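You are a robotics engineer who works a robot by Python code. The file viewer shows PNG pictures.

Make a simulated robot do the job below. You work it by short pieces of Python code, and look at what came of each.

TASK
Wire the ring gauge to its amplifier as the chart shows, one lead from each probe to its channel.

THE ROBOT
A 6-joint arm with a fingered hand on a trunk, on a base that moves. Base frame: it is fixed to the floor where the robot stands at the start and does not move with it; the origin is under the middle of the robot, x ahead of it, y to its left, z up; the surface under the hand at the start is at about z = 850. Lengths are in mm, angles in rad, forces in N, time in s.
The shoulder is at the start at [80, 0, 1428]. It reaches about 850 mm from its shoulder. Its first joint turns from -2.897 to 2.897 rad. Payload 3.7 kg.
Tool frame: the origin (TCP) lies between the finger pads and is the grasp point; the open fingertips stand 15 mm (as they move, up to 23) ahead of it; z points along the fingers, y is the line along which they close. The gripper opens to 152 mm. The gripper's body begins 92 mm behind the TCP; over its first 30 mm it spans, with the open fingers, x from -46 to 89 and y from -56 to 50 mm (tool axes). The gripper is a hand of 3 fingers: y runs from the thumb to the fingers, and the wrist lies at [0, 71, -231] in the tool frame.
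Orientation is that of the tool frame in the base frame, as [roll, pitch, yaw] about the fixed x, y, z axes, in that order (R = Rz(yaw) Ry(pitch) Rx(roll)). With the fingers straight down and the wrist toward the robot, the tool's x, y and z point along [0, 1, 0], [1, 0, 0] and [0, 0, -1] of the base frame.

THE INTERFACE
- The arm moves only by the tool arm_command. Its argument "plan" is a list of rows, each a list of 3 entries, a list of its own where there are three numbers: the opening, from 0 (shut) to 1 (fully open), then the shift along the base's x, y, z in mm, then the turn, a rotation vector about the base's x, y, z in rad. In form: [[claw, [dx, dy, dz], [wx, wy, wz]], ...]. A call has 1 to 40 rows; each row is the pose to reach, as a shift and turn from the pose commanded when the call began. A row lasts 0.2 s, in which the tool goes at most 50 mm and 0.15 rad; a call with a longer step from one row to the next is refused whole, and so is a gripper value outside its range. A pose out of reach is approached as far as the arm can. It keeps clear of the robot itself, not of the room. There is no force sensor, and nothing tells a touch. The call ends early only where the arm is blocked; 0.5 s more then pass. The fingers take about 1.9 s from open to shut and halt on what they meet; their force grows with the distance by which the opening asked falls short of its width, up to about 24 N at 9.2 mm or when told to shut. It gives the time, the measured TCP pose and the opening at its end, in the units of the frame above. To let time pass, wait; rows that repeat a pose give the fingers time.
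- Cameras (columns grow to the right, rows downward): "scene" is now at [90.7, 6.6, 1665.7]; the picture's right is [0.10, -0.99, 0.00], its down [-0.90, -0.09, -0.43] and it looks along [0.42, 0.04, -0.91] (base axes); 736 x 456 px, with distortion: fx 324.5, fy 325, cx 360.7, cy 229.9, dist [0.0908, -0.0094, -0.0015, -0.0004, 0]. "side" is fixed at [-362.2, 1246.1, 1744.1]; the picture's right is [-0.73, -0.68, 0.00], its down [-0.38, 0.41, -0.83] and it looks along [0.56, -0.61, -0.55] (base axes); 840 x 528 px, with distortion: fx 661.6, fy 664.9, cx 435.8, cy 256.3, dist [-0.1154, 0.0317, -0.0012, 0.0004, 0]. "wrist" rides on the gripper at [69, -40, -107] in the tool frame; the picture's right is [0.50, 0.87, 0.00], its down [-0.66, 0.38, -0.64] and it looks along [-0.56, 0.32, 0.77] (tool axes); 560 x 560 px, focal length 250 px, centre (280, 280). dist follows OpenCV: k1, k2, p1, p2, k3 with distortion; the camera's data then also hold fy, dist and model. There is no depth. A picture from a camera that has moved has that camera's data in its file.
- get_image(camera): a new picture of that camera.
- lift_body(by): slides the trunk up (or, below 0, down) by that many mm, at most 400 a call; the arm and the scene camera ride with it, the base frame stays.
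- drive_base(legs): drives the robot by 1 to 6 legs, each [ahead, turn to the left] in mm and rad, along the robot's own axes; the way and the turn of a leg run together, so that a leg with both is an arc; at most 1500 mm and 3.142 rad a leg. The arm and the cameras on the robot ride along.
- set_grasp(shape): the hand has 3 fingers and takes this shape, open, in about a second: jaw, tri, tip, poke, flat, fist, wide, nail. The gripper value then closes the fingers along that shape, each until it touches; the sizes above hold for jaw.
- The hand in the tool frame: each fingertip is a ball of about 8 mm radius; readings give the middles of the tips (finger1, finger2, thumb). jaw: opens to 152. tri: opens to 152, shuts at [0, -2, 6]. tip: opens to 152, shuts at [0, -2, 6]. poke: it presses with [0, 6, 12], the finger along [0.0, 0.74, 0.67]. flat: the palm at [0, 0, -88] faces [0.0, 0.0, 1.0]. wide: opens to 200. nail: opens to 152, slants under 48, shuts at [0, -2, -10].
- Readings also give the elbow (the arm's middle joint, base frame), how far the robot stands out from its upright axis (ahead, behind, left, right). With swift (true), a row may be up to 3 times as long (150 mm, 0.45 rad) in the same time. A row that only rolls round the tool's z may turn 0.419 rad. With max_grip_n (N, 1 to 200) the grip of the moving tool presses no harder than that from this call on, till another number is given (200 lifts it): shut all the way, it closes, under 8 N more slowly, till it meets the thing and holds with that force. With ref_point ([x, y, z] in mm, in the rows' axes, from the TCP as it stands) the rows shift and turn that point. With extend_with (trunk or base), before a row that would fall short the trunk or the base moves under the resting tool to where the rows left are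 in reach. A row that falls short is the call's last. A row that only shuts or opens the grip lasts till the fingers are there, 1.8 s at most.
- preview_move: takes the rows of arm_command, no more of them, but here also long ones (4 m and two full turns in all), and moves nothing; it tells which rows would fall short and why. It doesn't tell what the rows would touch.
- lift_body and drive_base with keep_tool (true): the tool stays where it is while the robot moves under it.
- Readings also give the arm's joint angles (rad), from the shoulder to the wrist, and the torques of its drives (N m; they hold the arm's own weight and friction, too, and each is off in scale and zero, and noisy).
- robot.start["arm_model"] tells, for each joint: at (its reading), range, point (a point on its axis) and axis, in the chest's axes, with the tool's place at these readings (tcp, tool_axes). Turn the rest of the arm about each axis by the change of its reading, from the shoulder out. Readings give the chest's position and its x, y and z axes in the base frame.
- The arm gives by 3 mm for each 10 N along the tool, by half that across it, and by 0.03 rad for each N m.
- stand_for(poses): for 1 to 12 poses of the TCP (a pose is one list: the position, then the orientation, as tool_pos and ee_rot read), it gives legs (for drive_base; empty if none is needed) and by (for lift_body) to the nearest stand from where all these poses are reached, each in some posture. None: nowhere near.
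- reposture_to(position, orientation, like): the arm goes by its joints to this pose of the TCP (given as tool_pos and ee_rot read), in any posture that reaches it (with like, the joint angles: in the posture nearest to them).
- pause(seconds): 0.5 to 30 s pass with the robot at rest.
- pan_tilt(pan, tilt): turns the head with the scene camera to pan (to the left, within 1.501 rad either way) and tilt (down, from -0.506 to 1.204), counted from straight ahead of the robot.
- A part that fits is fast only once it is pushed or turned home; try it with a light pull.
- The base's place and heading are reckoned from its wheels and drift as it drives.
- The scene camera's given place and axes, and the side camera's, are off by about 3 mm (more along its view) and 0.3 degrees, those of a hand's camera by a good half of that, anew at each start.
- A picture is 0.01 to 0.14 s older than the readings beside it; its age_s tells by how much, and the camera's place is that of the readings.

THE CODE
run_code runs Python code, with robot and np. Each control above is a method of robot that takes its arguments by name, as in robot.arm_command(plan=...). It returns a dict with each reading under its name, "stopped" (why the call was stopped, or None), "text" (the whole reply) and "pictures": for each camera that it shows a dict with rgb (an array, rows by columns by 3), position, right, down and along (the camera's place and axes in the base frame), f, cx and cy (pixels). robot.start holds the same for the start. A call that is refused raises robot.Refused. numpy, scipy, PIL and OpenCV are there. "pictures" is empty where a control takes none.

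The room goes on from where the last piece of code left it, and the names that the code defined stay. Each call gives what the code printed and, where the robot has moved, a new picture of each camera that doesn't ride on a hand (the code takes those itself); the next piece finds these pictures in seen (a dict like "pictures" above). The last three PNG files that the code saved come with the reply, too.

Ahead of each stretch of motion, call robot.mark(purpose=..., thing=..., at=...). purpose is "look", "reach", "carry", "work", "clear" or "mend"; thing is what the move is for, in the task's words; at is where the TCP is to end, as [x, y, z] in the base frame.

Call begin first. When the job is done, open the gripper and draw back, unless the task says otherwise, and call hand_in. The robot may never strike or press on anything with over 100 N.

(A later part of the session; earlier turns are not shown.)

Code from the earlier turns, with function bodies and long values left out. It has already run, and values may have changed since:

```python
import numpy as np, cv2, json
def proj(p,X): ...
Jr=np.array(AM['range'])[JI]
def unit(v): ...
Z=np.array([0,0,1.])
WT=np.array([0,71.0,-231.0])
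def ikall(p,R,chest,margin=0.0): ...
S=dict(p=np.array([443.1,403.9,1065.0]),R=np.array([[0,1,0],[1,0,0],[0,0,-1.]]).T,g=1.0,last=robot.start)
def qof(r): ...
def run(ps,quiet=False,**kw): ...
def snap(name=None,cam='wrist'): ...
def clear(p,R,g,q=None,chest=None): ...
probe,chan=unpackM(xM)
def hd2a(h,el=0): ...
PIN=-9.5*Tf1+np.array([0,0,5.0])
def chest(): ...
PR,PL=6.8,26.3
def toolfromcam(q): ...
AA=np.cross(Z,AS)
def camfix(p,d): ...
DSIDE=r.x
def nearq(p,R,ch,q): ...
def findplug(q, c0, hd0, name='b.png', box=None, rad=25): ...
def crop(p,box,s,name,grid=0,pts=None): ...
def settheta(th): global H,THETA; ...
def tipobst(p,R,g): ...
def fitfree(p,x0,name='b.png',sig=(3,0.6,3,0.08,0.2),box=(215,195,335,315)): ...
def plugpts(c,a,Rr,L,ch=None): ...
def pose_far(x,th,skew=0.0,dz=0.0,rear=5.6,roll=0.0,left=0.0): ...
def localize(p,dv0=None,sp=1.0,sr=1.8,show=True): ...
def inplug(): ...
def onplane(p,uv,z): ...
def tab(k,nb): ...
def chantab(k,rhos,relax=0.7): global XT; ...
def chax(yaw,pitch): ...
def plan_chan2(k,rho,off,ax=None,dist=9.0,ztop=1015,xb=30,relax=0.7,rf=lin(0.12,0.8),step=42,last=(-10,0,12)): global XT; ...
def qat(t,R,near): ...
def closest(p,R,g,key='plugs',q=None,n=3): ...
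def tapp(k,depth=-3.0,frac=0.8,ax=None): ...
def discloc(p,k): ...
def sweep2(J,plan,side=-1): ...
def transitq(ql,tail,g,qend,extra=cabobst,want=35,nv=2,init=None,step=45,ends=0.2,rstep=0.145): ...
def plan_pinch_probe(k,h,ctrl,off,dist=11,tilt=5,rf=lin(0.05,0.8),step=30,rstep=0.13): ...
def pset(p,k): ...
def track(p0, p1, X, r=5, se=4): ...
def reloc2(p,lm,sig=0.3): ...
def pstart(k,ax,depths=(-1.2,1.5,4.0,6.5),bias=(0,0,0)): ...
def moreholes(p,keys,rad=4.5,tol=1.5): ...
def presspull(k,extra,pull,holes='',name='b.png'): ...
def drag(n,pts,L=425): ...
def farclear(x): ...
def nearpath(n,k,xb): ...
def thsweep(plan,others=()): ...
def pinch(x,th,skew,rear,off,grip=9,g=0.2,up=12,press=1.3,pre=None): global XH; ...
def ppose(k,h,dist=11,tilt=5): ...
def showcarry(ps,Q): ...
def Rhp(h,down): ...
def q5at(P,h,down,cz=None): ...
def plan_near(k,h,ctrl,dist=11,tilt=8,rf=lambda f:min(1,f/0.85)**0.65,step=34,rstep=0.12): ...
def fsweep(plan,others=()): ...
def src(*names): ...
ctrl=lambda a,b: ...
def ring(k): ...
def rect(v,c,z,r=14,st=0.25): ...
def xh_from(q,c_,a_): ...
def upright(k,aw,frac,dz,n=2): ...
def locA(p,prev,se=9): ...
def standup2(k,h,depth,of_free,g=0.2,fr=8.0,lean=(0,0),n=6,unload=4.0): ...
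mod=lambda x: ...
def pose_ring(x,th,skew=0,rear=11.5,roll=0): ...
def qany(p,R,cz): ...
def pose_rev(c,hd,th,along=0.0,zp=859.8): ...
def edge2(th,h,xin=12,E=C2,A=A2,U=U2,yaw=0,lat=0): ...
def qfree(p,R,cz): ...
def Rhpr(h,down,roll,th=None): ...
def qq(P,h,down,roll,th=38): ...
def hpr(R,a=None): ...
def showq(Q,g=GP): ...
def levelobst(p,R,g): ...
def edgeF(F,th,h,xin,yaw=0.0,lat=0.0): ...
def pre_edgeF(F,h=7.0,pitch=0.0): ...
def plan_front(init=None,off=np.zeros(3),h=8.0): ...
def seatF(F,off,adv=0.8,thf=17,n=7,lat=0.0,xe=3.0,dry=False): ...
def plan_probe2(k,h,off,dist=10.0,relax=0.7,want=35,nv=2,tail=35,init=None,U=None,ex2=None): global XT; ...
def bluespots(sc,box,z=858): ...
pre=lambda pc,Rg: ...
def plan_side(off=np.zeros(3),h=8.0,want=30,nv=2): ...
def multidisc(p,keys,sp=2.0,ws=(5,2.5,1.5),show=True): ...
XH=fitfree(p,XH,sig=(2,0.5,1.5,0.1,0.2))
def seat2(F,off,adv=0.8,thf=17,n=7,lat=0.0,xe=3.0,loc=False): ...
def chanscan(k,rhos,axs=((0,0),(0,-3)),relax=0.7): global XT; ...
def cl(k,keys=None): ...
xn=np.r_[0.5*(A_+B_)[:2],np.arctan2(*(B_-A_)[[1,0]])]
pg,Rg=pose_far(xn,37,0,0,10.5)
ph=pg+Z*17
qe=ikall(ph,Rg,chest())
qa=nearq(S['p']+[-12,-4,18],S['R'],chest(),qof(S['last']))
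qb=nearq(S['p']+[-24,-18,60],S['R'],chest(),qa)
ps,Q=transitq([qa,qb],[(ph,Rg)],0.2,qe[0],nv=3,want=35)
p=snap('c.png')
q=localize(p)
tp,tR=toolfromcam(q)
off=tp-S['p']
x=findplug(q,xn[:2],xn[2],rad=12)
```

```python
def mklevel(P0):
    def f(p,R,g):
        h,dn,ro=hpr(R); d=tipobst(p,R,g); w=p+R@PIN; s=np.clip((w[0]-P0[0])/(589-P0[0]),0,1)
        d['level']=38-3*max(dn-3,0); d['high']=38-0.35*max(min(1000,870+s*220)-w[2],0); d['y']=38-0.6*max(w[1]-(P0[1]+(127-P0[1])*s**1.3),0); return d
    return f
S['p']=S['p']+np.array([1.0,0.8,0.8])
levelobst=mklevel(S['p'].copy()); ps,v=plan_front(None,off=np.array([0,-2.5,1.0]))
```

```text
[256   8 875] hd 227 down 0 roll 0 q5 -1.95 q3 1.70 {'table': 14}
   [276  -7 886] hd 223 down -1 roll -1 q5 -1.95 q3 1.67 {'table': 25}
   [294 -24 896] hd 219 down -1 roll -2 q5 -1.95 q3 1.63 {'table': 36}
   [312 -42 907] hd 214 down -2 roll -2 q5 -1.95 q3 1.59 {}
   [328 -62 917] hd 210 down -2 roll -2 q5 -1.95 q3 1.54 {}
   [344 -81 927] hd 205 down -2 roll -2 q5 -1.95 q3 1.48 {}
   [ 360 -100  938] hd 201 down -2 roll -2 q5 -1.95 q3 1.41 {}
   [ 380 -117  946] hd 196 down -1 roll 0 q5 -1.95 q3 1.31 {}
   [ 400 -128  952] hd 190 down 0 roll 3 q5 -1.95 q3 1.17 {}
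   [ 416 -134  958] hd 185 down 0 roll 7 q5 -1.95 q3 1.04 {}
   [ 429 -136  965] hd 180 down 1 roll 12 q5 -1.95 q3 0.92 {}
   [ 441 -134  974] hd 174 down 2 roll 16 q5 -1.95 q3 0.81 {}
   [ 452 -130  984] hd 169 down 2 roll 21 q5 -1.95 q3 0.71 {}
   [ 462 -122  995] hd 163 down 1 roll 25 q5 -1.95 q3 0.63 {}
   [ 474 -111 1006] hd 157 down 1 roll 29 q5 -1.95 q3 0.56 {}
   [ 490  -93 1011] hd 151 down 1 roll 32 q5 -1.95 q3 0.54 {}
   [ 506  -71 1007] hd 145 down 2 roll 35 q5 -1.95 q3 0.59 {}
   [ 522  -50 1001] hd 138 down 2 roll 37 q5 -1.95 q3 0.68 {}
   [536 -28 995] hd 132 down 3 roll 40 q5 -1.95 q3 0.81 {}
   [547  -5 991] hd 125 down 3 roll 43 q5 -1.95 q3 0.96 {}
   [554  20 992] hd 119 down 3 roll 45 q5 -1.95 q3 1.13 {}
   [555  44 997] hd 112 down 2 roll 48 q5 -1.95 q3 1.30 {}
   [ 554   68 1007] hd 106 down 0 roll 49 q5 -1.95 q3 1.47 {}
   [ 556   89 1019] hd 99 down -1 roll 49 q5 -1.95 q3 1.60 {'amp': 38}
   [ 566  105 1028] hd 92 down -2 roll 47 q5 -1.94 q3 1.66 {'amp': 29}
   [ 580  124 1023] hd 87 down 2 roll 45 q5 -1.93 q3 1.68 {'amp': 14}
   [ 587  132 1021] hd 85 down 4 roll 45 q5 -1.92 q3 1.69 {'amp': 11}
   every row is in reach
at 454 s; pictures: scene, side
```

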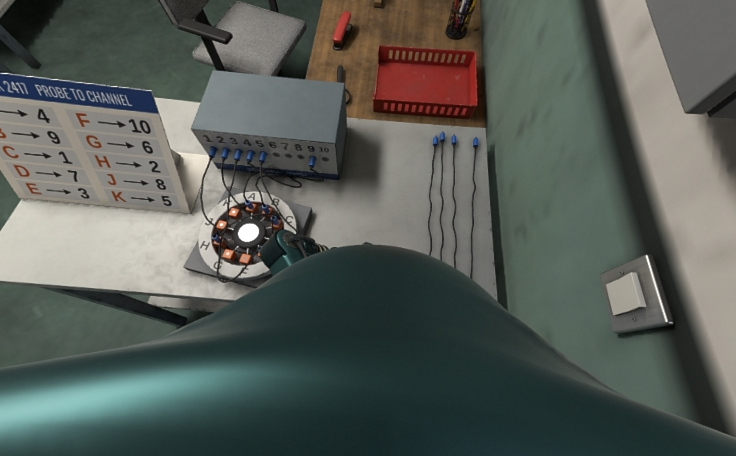

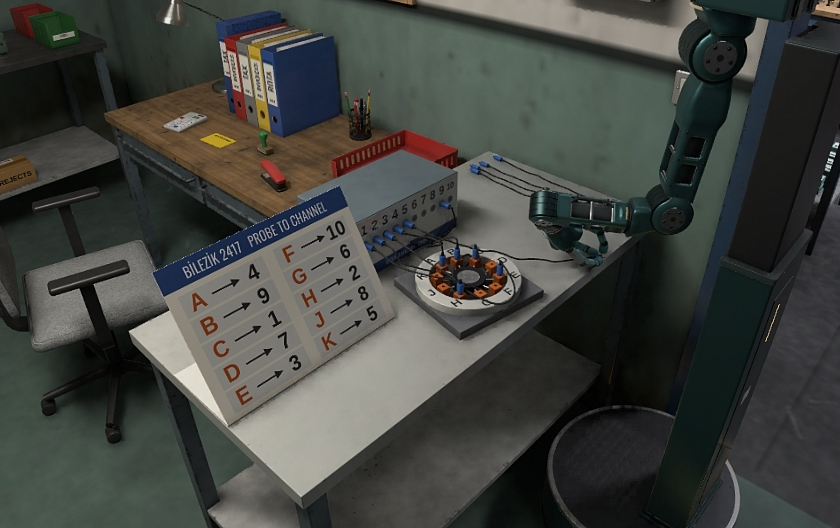

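```python
def mklevel(P0,anchor,hw=0.2):
    def f(p,R,g):
        h,dn,ro=hpr(R); d=tipobst(p,R,g); w=p+R@PIN; s=np.clip((w[0]-P0[0])/(589-P0[0]),0,1)
        d['level']=38-2*max(dn-3,0); d['high']=38-hw*max(min(1000,870+s*180)-w[2],0); d['y']=38-0.7*max(abs(w[1]-(P0[1]+(127-P0[1])*s**1.3))-15,0)
        d['tether']=38-2*max(np.linalg.norm(w-anchor)-max(425,np.linalg.norm(P0-anchor)),0); return d
    return f
levelobst=mklevel(S['p']+S['R']@PIN,chan[5]-AA*35); ps,v=plan_front(None,off=np.array([0,-2.5,1.0]))
```

```text
[257  20 872] hd 229 down 0 roll 1 q5 -1.95 q3 1.67 {'table': 12}
   [282  28 880] hd 229 down -1 roll 4 q5 -1.95 q3 1.60 {'table': 19}
   [308  34 888] hd 228 down -1 roll 8 q5 -1.95 q3 1.52 {'table': 27}
   [334  38 896] hd 226 down 0 roll 11 q5 -1.95 q3 1.44 {'table': 34}
   [359  43 903] hd 222 down 0 roll 16 q5 -1.95 q3 1.32 {'table': 39}
   [379  48 909] hd 217 down 1 roll 20 q5 -1.95 q3 1.20 {}
   [395  54 917] hd 212 down 2 roll 25 q5 -1.95 q3 1.10 {}
   [408  59 926] hd 206 down 3 roll 30 q5 -1.95 q3 1.00 {}
   [419  64 936] hd 200 down 3 roll 34 q5 -1.95 q3 0.92 {}
   [430  69 947] hd 194 down 3 roll 38 q5 -1.95 q3 0.85 {}
   [439  74 957] hd 188 down 2 roll 42 q5 -1.95 q3 0.81 {}
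   [446  79 962] hd 181 down 2 roll 45 q5 -1.95 q3 0.80 {}
   [453  84 965] hd 175 down 2 roll 48 q5 -1.95 q3 0.83 {}
   [461  89 967] hd 168 down 3 roll 50 q5 -1.95 q3 0.89 {}
   [469  94 970] hd 161 down 3 roll 52 q5 -1.95 q3 0.97 {}
   [476  98 975] hd 154 down 3 roll 54 q5 -1.95 q3 1.06 {}
   [483 101 981] hd 147 down 3 roll 56 q5 -1.95 q3 1.16 {}
   [489 103 989] hd 140 down 2 roll 58 q5 -1.95 q3 1.27 {}
   [495 105 999] hd 133 down 1 roll 59 q5 -1.95 q3 1.38 {}
   [ 501  105 1010] hd 126 down 0 roll 59 q5 -1.95 q3 1.47 {}
   [ 511  104 1021] hd 119 down -1 roll 58 q5 -1.95 q3 1.55 {}
   [ 525  103 1029] hd 113 down -2 roll 56 q5 -1.95 q3 1.59 {}
   [ 541  105 1034] hd 106 down -3 roll 54 q5 -1.94 q3 1.62 {}
   [ 555  111 1034] hd 99 down -2 roll 51 q5 -1.94 q3 1.65 {}
   [ 569  120 1031] hd 93 down 0 roll 48 q5 -1.93 q3 1.68 {'amp': 28}
   [ 582  128 1025] hd 87 down 2 roll 45 q5 -1.93 q3 1.69 {'amp': 16}
   [ 587  132 1021] hd 85 down 4 roll 45 q5 -1.92 q3 1.69 {'amp': 11}
   every row is in reach
at 454 s; pictures: scene, side
```

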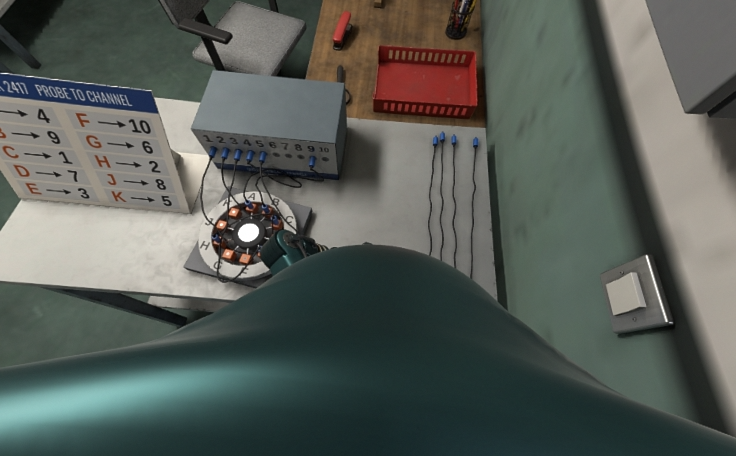

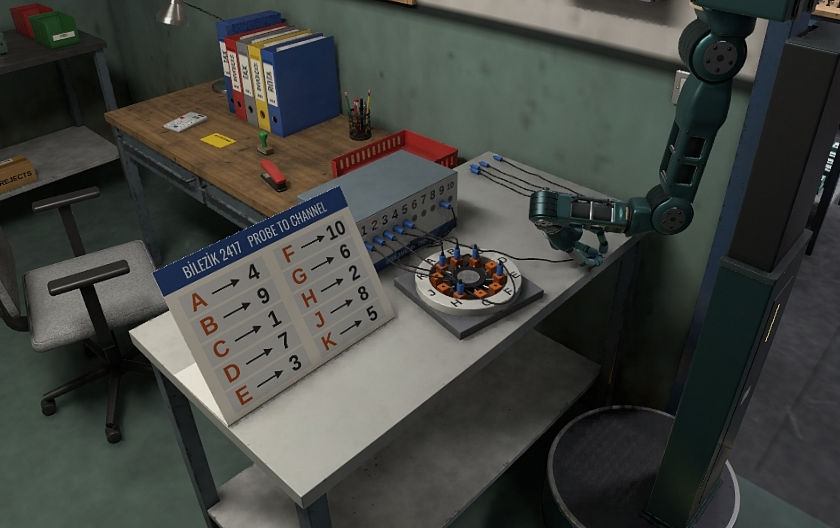

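```python
robot.mark(purpose='carry',thing='plug of lead K-5, to the amplifier edge for a three-finger grip',at=ps[-1][0].tolist())
rest=ps[14:]; r=run(ps[:14]); print(r['fingertips']); p=snap('c.png'); XH=fitfree(p,XH,sig=(2,0.5,1.5,0.1,0.2)); print(np.round(inplug(),1))
```

```text
t 457.2 tcp [458.8  81.5 974.5] err [ 1.34 -0.4   0.62] rot mrad [ 0.19 -1.29 -3.  ] gap 11.1 q [ 0.07  0.71  0.9   0.27 -1.95 -2.4 ] chest 1399.0 stopped None
[[8.2, 4.2, 4.6], [-8.6, 4.9, 3.9], [-0.5, -11.2, 4.5]]
  plug [ 5.09 -0.78  6.16] [-8.36  0.02] (0, 15) 0.11 | at tip plane: t -1.8 s -0.7 from rear 12.7 tilt to z 37.8
[ 5.1 -6.2]
at 457 s; pictures: scene, side, c.png, b.png
```

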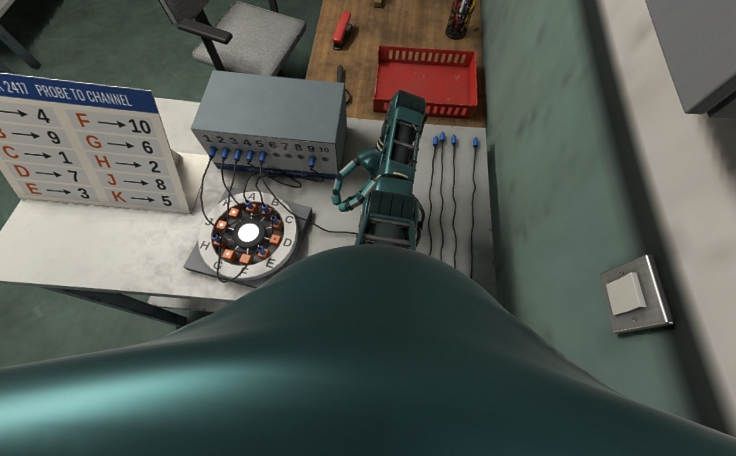

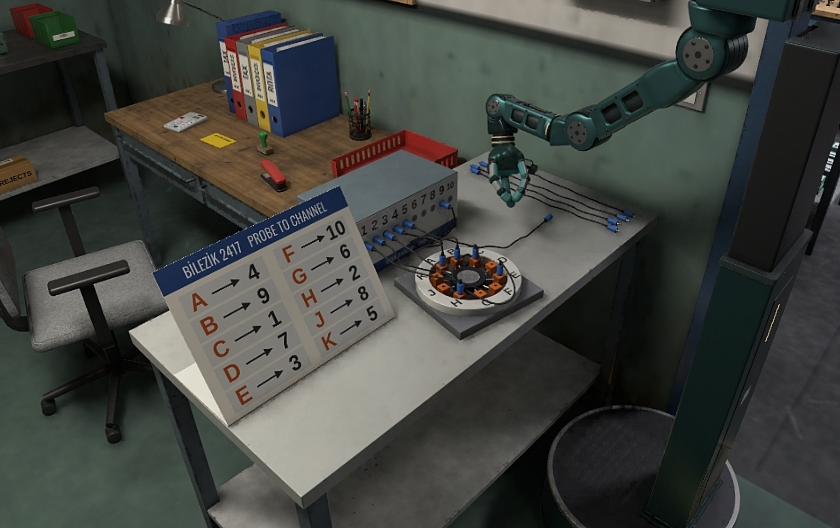

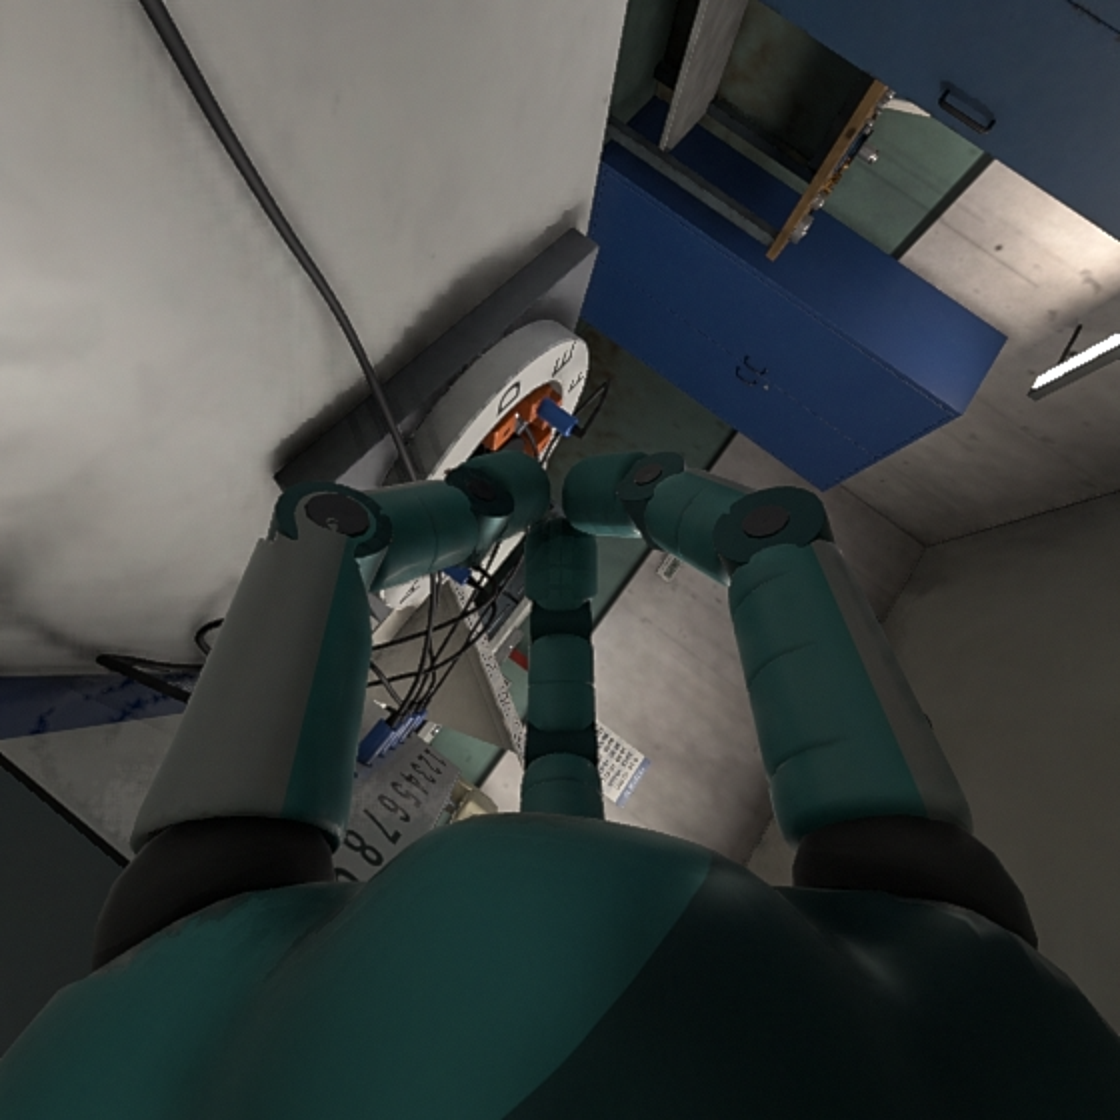

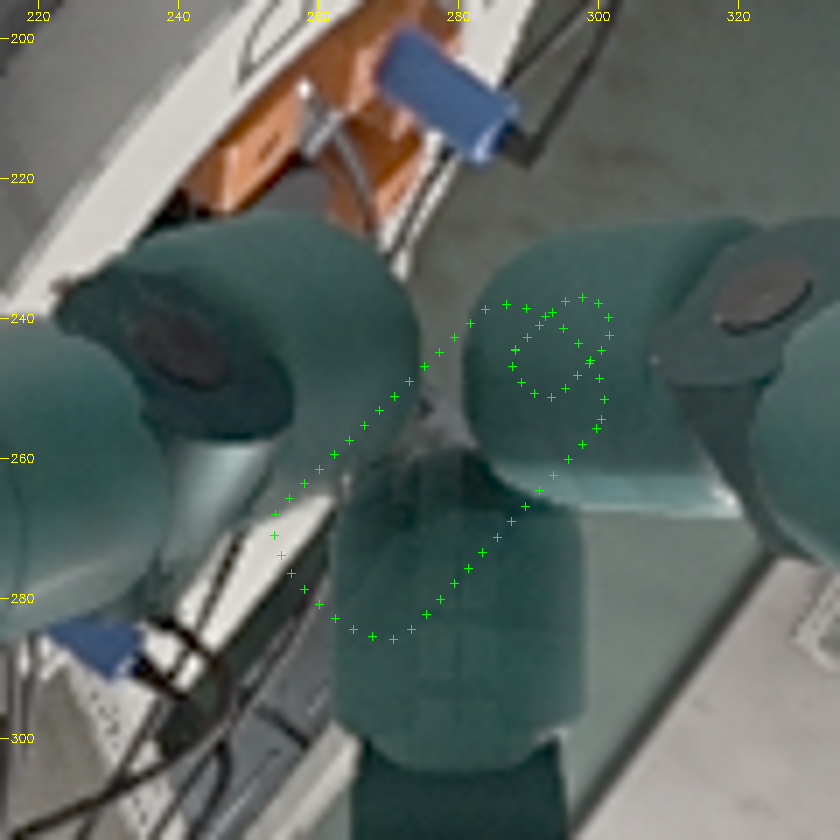

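```python
sd=camfix(snap(cam='side'),DSIDE); crop(sd,(490,195,590,265),11,'a.png',20)
def sideplug(sd,box):
    im=sd['rgb'].astype(float); B=((im[:,:,2]>1.5*im[:,:,0]+4)&(im[:,:,2]>1.25*im[:,:,1])); vv,uu=np.nonzero(B[box[1]:box[3],box[0]:box[2]]); U=np.c_[uu+box[0],vv+box[1]].astype(float)
    best=None; c0=onplane(sd,U.mean(0),857)
    for hd in np.radians(np.arange(0,180,3)):
        uv=proj(sd,plugpts(np.r_[c0[:2],857],hd2a(hd),PR,PL)[::4]); m=np.zeros((160,160),np.uint8); o=U.mean(0)-10
        cv2.fillConvexPoly(m,cv2.convexHull(np.round((uv-o+0.5)*8).astype(np.int32)),1); yy,xx=np.nonzero(m); C1=np.cov(np.c_[xx,yy].T/8); e=np.abs(C1+np.eye(2)*0.1-np.cov(U.T)).sum()
        if best is None or e<best[0]: best=(e,hd)
    print(len(U),c0.round(1),np.degrees(best[1]).round(),round(best[0],2)); return c0,best[1]
c0,hd=sideplug(sd,(538,208,560,226))
print([onplane(sd,np.array(u,float),852).round() for u in ((540,225),(530,233),(520,237),(510,246))])
```

```text
38 [443.4 -74.8 857. ] 108.0 2.33
[array([440., -35., 852.]), array([436.,  16., 852.]), array([444.,  49., 852.]), array([437., 100., 852.])]
at 457 s; pictures: a.png
```

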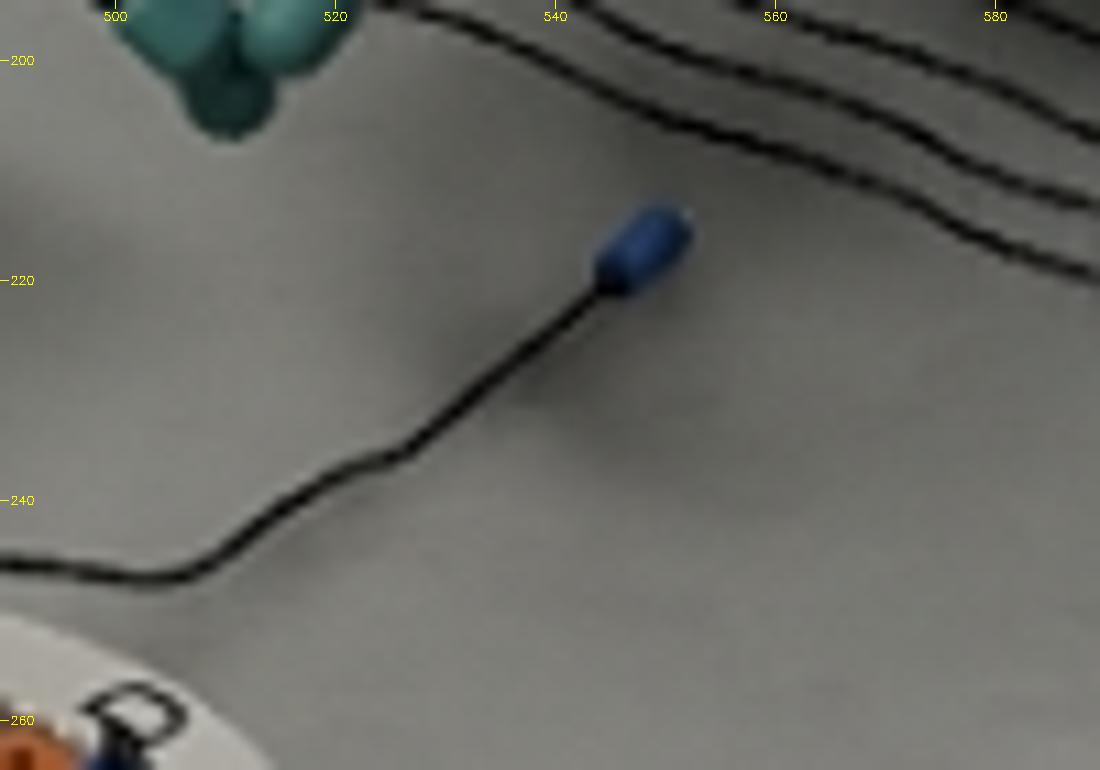

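```python
FT=lambda y,sg:dict(E=np.array([236.0,y,850.2]),A=np.array([0,sg*1.0,0]),U=unit(np.array([-1,0,1.0])))
for sg in (-1,1):
  for y in (60,20,-40,-100):
    for cz in (1300,1399,1470):
        s_=''
        for th,h in ((38,10),(27,4),(17,-1.8)):
            pe,Re=edgeF(FT(y,sg),th,h,0); s=[x for x in qfree(pe,Re,cz) if x[4]<0 and x[2]>0]
            s_+=' | '+(str(np.round(s[0],2)) if s else 'None')
        print(sg,y,cz,s_)
pe,Re=edgeF(FT(20,-1),17,-1.8,0); print(clear(pe,Re,0.08)['table'],(pe+Re@WT).round())
```

```text
-1 60 1300  | [-1.67 -0.23  1.87 -1.47 -2.1  -2.58] | [-1.55 -0.13  1.67 -1.49 -2.11 -2.62] | [-1.44 -0.04  1.46 -1.5  -2.13 -2.63]
-1 60 1399  | [-1.67 -0.16  1.41 -1.27 -2.02 -2.15] | [-1.55 -0.02  1.15 -1.26 -2.03 -2.16] | [-1.44  0.14  0.8  -1.23 -2.03 -2.09]
-1 60 1470  | [-1.67 -0.01  0.92 -1.14 -1.9  -1.81] | None | None
-1 20 1300  | [-1.69 -0.35  1.95 -1.45 -2.11 -2.54] | [-1.54 -0.25  1.77 -1.48 -2.11 -2.61] | [-1.42 -0.16  1.58 -1.5  -2.11 -2.63]
-1 20 1399  | [-1.69 -0.27  1.5  -1.25 -2.03 -2.13] | [-1.54 -0.14  1.27 -1.27 -2.03 -2.17] | [-1.42  0.    0.99 -1.27 -2.03 -2.14]
-1 20 1470  | [-1.69 -0.13  1.05 -1.13 -1.92 -1.81] | [-1.54  0.08  0.64 -1.12 -1.87 -1.76] | None
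-1 -40 1300  | [-1.75 -0.52  2.05 -1.4  -2.16 -2.44] | [-1.53 -0.42  1.89 -1.45 -2.09 -2.55] | [-1.37 -0.32  1.72 -1.5  -2.06 -2.6 ]
-1 -40 1399  | [-1.75 -0.42  1.6  -1.19 -2.07 -2.05] | [-1.53 -0.3   1.4  -1.26 -2.01 -2.14] | [-1.37 -0.17  1.17 -1.3  -1.99 -2.16]
-1 -40 1470  | [-1.75 -0.28  1.18 -1.07 -1.94 -1.76] | [-1.53 -0.12  0.88 -1.14 -1.88 -1.8 ] | None
-1 -100 1300  | [-1.93 -0.69  2.11 -1.27 -2.31 -2.25] | [-1.5  -0.59  1.97 -1.41 -2.05 -2.45] | [-1.27 -0.48  1.81 -1.49 -1.95 -2.54]
-1 -100 1399  | [-1.93 -0.57  1.66 -1.03 -2.17 -1.87] | [-1.5  -0.45  1.49 -1.25 -1.97 -2.08] | [-1.27 -0.32  1.28 -1.35 -1.9  -2.14]
-1 -100 1470  | [-1.93 -0.42  1.25 -0.9  -2.02 -1.62] | [-1.5  -0.27  1.   -1.15 -1.85 -1.78] | [-1.27 -0.06  0.6  -1.24 -1.78 -1.73]
1 60 1300  | [ 0.99 -0.53  2.39  0.39 -2.11 -1.8 ] | [ 0.95 -0.41  2.22  0.46 -2.2  -1.86] | [ 0.9  -0.31  2.04  0.52 -2.25 -1.9 ]
1 60 1399  | [ 0.99 -0.52  2.01  0.34 -1.76 -1.94] | [ 0.95 -0.38  1.82  0.38 -1.86 -2.02] | [ 0.9  -0.26  1.62  0.42 -1.92 -2.09]
1 60 1470  | [ 0.99 -0.45  1.69  0.33 -1.53 -2.03] | [ 0.95 -0.3   1.48  0.37 -1.62 -2.12] | [ 0.9  -0.16  1.23  0.4  -1.65 -2.21]
1 20 1300  | [ 1.13 -0.42  2.33  0.36 -2.22 -1.94] | [ 1.07 -0.3   2.15  0.42 -2.28 -1.97] | [ 1.01 -0.21  1.96  0.46 -2.32 -2.02]
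1 20 1399  | [ 1.13 -0.42  1.95  0.3  -1.86 -2.07] | [ 1.07 -0.29  1.76  0.33 -1.93 -2.13] | [ 1.01 -0.17  1.54  0.36 -1.97 -2.2 ]
1 20 1470  | [ 1.13 -0.36  1.63  0.28 -1.61 -2.15] | [ 1.07 -0.21  1.41  0.31 -1.67 -2.22] | [ 1.01 -0.06  1.13  0.33 -1.68 -2.3 ]
1 -40 1300  | [ 1.26 -0.24  2.2   0.33 -2.3  -2.05] | [ 1.19 -0.14  2.01  0.36 -2.35 -2.1 ] | [ 1.12 -0.06  1.81  0.38 -2.37 -2.16]
1 -40 1399  | [ 1.26 -0.26  1.84  0.26 -1.94 -2.18] | [ 1.19 -0.13  1.62  0.28 -1.99 -2.24] | [ 1.12 -0.01  1.39  0.29 -2.   -2.31]
1 -40 1470  | [ 1.26 -0.21  1.52  0.24 -1.68 -2.25] | [ 1.19 -0.06  1.26  0.26 -1.71 -2.32] | [ 1.12  0.11  0.93  0.27 -1.68 -2.41]
1 -100 1300  | [ 1.33 -0.07  2.04  0.3  -2.34 -2.13] | [ 1.26  0.02  1.83  0.31 -2.36 -2.2 ] | [ 1.2   0.11  1.62  0.31 -2.37 -2.27]
1 -100 1399  | [ 1.33 -0.09  1.69  0.23 -1.97 -2.25] | [ 1.26  0.03  1.44  0.24 -2.   -2.32] | [ 1.2   0.16  1.17  0.24 -1.98 -2.41]
1 -100 1470  | [ 1.33 -0.04  1.36  0.22 -1.7  -2.32] | [ 1.26  0.13  1.04  0.22 -1.69 -2.4 ] | [ 1.2   0.36  0.53  0.22 -1.55 -2.51]
-4.801443633134397 [115. 233. 885.]
at 457 s; pictures: none, as the robot has not moved
```

```python
from PIL import Image
a=snap(cam='side'); b=snap(cam='scene')
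Image.fromarray(a['rgb']).resize((1680,1056),Image.LANCZOS).save('a.png')
Image.fromarray(b['rgb']).resize((1472,912),Image.LANCZOS).save('b.png')
w=snap(); Image.fromarray(w['rgb']).resize((1120,1120),Image.LANCZOS).save('c.png')
```

```text
at 457 s; pictures: a.png, b.png, c.png
```

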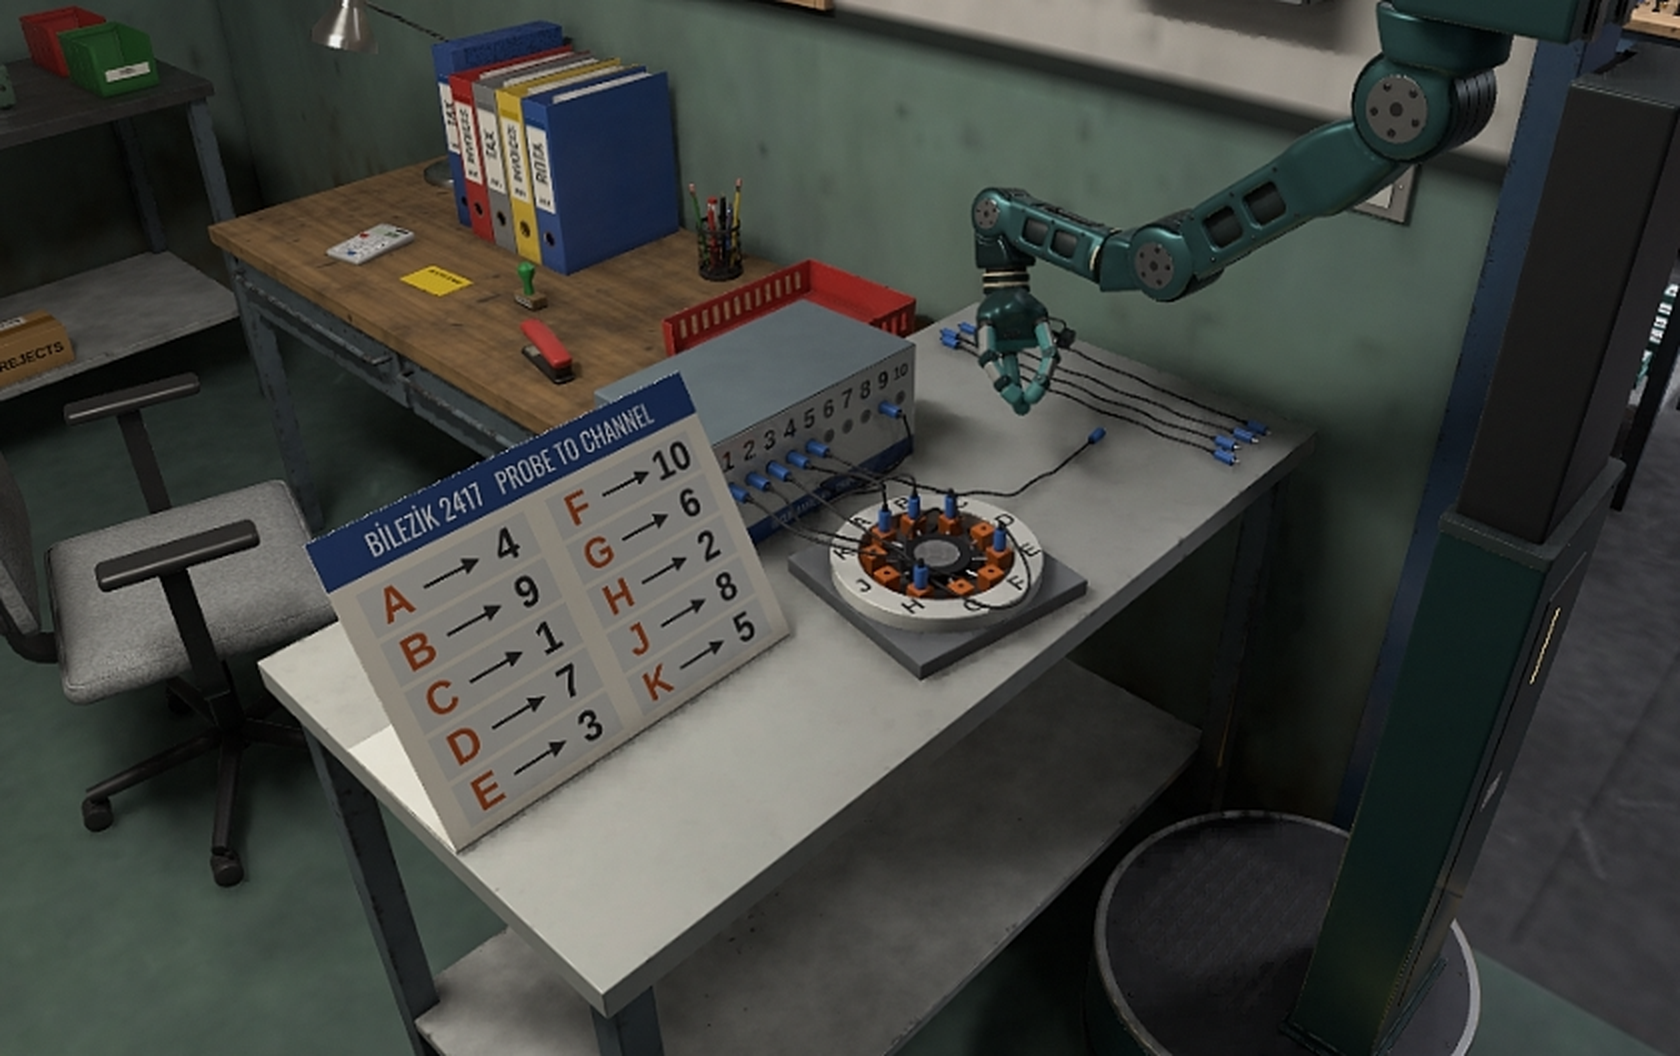

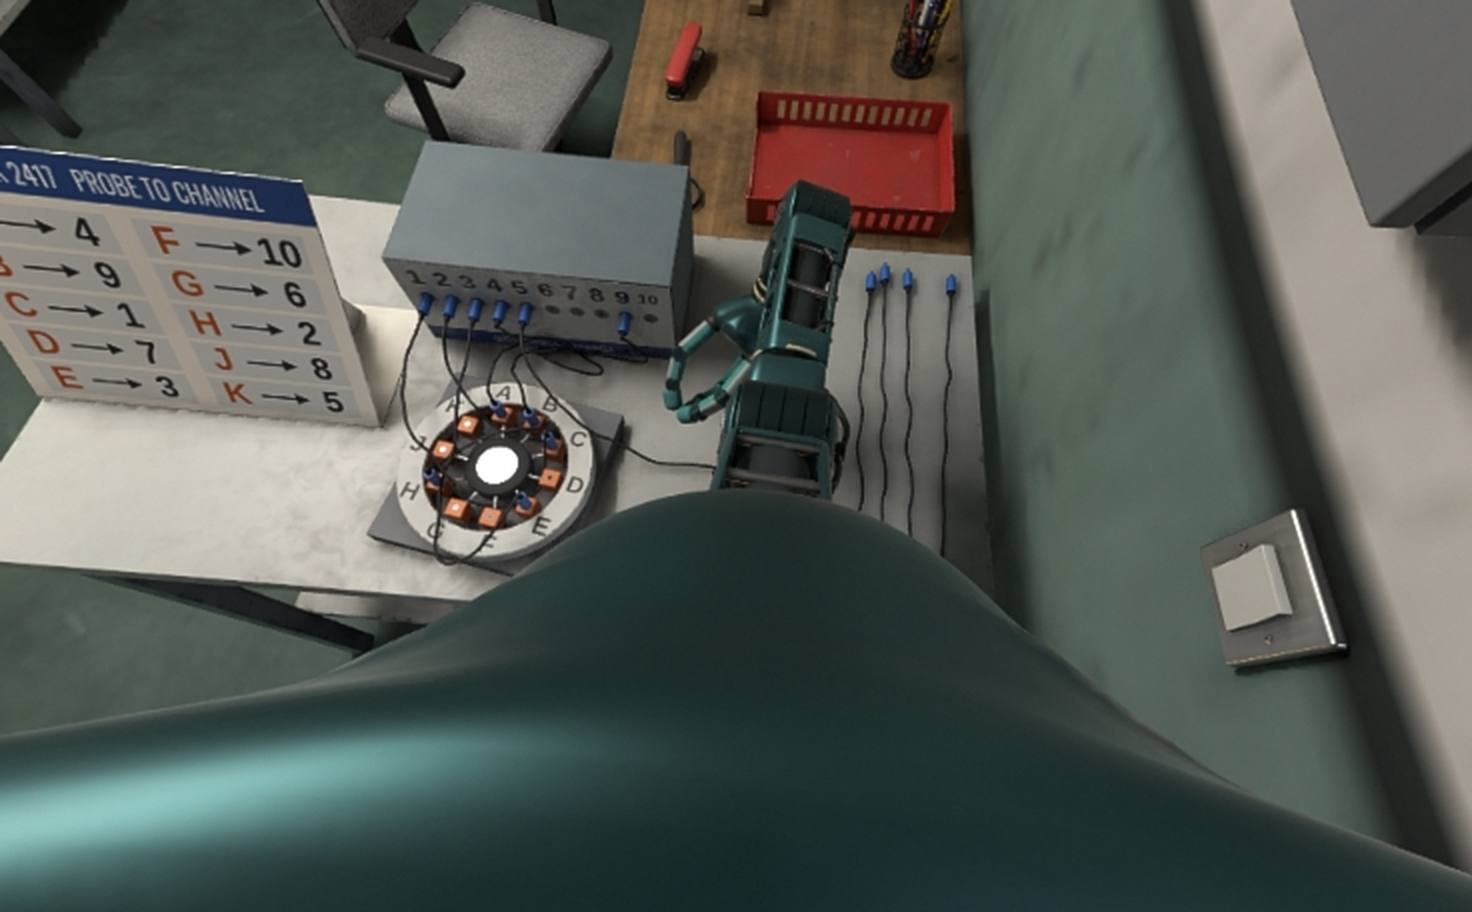

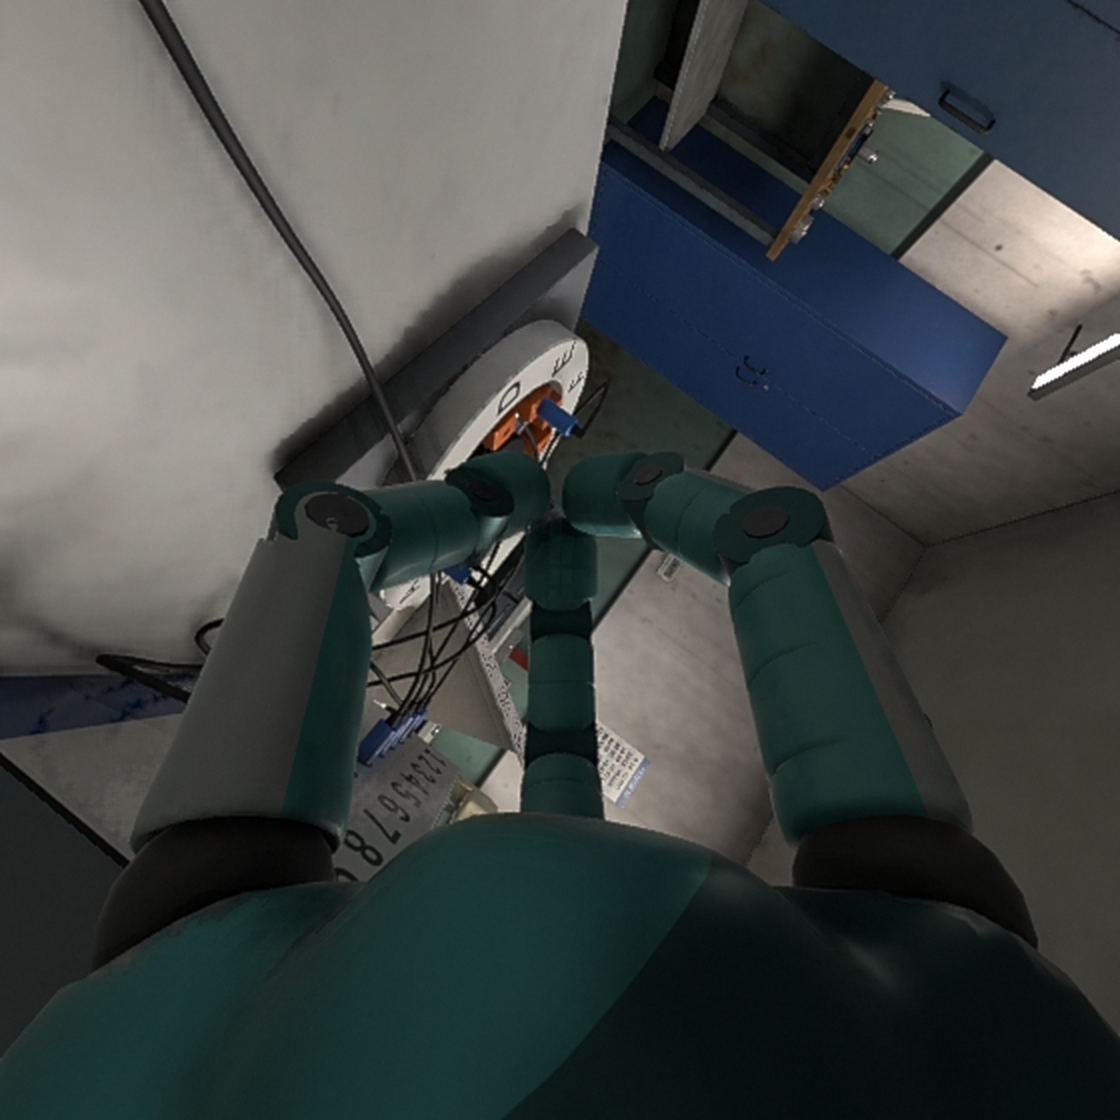

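```python
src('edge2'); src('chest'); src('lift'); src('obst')
print(np.round(inplug(),1),XH)
def FTr(y,roll=45): return dict(E=np.array([236.0,y,850.2]),A=np.array([0,-1.0,0]),U=np.array([-np.sin(np.radians(roll)),0,np.cos(np.radians(roll))]))
ch0=chest()
for cz in (1380,1400,1415,1430,1445,1460):
    ch=np.r_[ch0[:2],cz]
    for y in (0,40,60,80):
        row=[]
        for th,h in ((38,18),(28,4),(17,-1.8)):
            p_,R_=edgeF(FTr(y),th,h,13)
            s=[q for q in ikall(p_,R_,ch,-0.2) if q[4]<0]
            row.append(np.round(s[0],2).tolist() if s else None)
        print(cz,y,row)
```

```text
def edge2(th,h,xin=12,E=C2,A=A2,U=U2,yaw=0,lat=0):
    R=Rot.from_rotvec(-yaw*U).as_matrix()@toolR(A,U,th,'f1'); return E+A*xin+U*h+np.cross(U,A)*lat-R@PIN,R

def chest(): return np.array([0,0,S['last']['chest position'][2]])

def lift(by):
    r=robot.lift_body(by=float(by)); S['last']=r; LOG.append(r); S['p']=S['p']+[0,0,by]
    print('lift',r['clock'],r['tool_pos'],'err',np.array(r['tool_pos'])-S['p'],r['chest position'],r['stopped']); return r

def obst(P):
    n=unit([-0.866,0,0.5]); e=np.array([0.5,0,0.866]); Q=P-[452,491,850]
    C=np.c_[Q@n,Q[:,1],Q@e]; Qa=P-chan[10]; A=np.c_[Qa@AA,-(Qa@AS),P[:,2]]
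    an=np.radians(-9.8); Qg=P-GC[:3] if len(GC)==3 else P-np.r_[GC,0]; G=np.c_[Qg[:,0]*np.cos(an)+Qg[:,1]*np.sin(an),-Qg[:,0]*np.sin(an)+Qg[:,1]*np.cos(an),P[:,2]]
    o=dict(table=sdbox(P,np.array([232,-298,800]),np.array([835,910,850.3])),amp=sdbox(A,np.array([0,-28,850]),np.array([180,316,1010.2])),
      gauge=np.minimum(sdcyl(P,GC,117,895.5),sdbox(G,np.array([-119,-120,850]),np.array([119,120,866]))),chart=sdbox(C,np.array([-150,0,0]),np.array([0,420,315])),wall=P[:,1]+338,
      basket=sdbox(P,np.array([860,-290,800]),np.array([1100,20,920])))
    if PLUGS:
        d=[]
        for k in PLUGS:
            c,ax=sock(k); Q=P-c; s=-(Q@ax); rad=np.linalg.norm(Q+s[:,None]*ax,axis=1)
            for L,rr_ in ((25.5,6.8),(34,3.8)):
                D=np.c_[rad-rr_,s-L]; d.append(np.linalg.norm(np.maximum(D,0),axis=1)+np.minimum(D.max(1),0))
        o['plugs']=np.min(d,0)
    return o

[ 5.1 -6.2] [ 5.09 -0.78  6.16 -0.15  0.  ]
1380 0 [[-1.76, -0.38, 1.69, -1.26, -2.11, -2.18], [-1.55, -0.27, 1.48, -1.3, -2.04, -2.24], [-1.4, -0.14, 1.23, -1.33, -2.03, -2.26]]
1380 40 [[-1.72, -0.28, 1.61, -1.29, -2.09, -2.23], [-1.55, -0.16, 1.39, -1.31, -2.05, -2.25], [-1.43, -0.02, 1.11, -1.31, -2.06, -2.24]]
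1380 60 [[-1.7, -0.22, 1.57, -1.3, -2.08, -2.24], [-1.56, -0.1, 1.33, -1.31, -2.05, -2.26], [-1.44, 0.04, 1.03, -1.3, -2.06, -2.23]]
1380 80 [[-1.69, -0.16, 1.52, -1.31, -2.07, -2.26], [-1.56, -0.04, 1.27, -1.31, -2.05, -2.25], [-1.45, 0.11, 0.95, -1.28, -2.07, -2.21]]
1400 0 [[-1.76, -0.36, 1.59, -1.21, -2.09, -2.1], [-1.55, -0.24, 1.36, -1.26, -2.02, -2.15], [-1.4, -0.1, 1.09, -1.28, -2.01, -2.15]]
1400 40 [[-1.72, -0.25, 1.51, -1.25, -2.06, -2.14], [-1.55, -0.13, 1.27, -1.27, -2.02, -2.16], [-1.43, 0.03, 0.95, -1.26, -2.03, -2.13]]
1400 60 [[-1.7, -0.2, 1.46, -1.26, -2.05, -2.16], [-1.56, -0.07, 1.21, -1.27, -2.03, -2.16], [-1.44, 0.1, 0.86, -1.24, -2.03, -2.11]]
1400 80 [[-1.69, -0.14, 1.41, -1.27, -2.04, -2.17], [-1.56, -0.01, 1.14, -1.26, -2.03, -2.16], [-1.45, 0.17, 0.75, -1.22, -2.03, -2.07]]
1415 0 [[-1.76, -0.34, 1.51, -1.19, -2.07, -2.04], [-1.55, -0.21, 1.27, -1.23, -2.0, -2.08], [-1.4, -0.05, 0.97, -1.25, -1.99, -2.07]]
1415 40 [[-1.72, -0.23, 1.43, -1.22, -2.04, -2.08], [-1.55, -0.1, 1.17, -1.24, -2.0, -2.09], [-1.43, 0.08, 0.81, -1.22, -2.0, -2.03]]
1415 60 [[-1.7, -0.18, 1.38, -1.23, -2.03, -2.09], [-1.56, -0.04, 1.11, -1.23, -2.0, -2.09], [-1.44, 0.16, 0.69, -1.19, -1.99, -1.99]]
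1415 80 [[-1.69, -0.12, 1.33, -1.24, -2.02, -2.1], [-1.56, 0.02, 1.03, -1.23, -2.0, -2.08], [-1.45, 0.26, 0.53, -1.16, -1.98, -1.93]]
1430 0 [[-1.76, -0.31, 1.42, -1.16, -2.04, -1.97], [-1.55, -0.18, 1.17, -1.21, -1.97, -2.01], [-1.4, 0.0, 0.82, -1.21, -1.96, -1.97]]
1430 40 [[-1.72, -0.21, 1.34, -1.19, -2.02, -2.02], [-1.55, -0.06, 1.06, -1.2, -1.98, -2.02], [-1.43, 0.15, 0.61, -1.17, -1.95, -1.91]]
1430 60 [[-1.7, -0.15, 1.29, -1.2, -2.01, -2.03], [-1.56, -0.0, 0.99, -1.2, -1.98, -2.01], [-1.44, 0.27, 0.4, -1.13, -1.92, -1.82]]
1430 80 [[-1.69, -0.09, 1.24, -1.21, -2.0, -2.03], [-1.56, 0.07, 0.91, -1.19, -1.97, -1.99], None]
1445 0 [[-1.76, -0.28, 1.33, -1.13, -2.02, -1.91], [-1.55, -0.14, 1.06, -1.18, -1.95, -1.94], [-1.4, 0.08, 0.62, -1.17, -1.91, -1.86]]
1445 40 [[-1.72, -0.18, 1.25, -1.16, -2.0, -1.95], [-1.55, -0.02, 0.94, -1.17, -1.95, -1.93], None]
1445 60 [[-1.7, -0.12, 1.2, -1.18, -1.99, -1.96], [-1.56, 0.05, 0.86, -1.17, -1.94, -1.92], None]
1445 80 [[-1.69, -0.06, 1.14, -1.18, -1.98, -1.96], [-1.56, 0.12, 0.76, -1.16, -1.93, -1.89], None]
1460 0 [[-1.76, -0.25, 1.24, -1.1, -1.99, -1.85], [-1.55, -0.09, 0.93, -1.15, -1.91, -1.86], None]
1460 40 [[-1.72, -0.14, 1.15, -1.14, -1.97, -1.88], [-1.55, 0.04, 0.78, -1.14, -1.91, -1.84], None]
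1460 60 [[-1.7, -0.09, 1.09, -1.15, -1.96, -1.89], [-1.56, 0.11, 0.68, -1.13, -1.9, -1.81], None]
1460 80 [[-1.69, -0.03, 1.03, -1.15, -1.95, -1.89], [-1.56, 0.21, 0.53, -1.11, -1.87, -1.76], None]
at 457 s; pictures: none, as the robot has not moved
```

```python
sd=camfix(snap(cam='side'),DSIDE); c0,hd=sideplug(sd,(535,205,562,230))
XP=np.r_[c0[:2],np.radians(275)]
print(hpr(S['R']),S['p'],qof(S['last']))
for cz in (1400,1430,1450,1479):
    ch=np.r_[0,0,cz]
    for th in (34,37,40):
        p_,R_=pose_far(XP,th,0,0,10.5)
        print(cz,th,[np.round(q,2).tolist() for q in ikall(p_,R_,ch,-0.3) if q[4]<0])
print(Jr)
print(robot.start['text'][:3000])
```

```text
38 [443.4 -74.8 857. ] 108.0 2.33
(np.float64(168.36102030181485), np.float64(3.2132695695680287), np.float64(50.48720939929359)) [457.46  81.9  973.88] [ 0.07  0.71  0.9   0.27 -1.95 -2.4 ]
1400 34 [[-0.31, 0.01, 1.57, -0.68, -1.13, 2.69]]
1400 37 [[-0.28, 0.01, 1.62, -0.61, -1.13, 2.65]]
1400 40 [[-0.25, -0.0, 1.66, -0.54, -1.13, 2.61]]
1430 34 [[-0.31, 0.03, 1.44, -0.72, -1.04, 2.78]]
1430 37 [[-0.28, 0.02, 1.49, -0.65, -1.03, 2.73]]
1430 40 [[-0.25, 0.01, 1.53, -0.57, -1.03, 2.68]]
1450 34 [[-0.31, 0.05, 1.34, -0.76, -0.98, 2.84]]
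1450 37 [[-0.28, 0.03, 1.39, -0.68, -0.97, 2.79]]
1450 40 [[-0.25, 0.02, 1.44, -0.6, -0.97, 2.73]]
1479 34 [[-0.31, 0.08, 1.18, -0.82, -0.89, 2.96]]
1479 37 [[-0.28, 0.06, 1.24, -0.74, -0.88, 2.89]]
1479 40 [[-0.25, 0.05, 1.29, -0.65, -0.87, 2.82]]
[[-2.86  2.86]
 [-1.15  2.16]
 [ 0.03  2.57]
 [-2.86  2.86]
 [-2.01  0.96]
 [-3.    3.  ]]
clock: 0.0
tool_pos: [443.4, 403.8, 1065.1]
ee_rot: [-3.141, -0.002, 1.571]
finger_gap: 152.1
shape: jaw
fingertips: [[73.1, 42.3, 5.9], [-72.8, 42.0, 6.1], [-0.1, -84.1, 6.3]]
joint angles: [-0.75, 1.229, 0.0, 0.283, 0.504, -2.011, 0.85]
joint torques: [-0.15, 13.57, 0.89, 5.14, 0.26, -0.27, 0.23]
elbow: [323.2, 231.2, 1348.1]
trunk travel left (down, up): [-788.0, 52.0]
robot x, y, heading: [-1.6, -0.0, -0.003]
stands out: [576.0, 268.0, 500.0, 304.0]
chest position: [-0.8, 0.7, 1426.8]
chest axes: [[1.0, 0.0, 0.0], [0.0, 1.0, -0.0001], [0.0, 0.0001, 1.0]]
head pan, tilt: [0.105, 1.131]
at 457 s; pictures: none, as the robot has not moved
```

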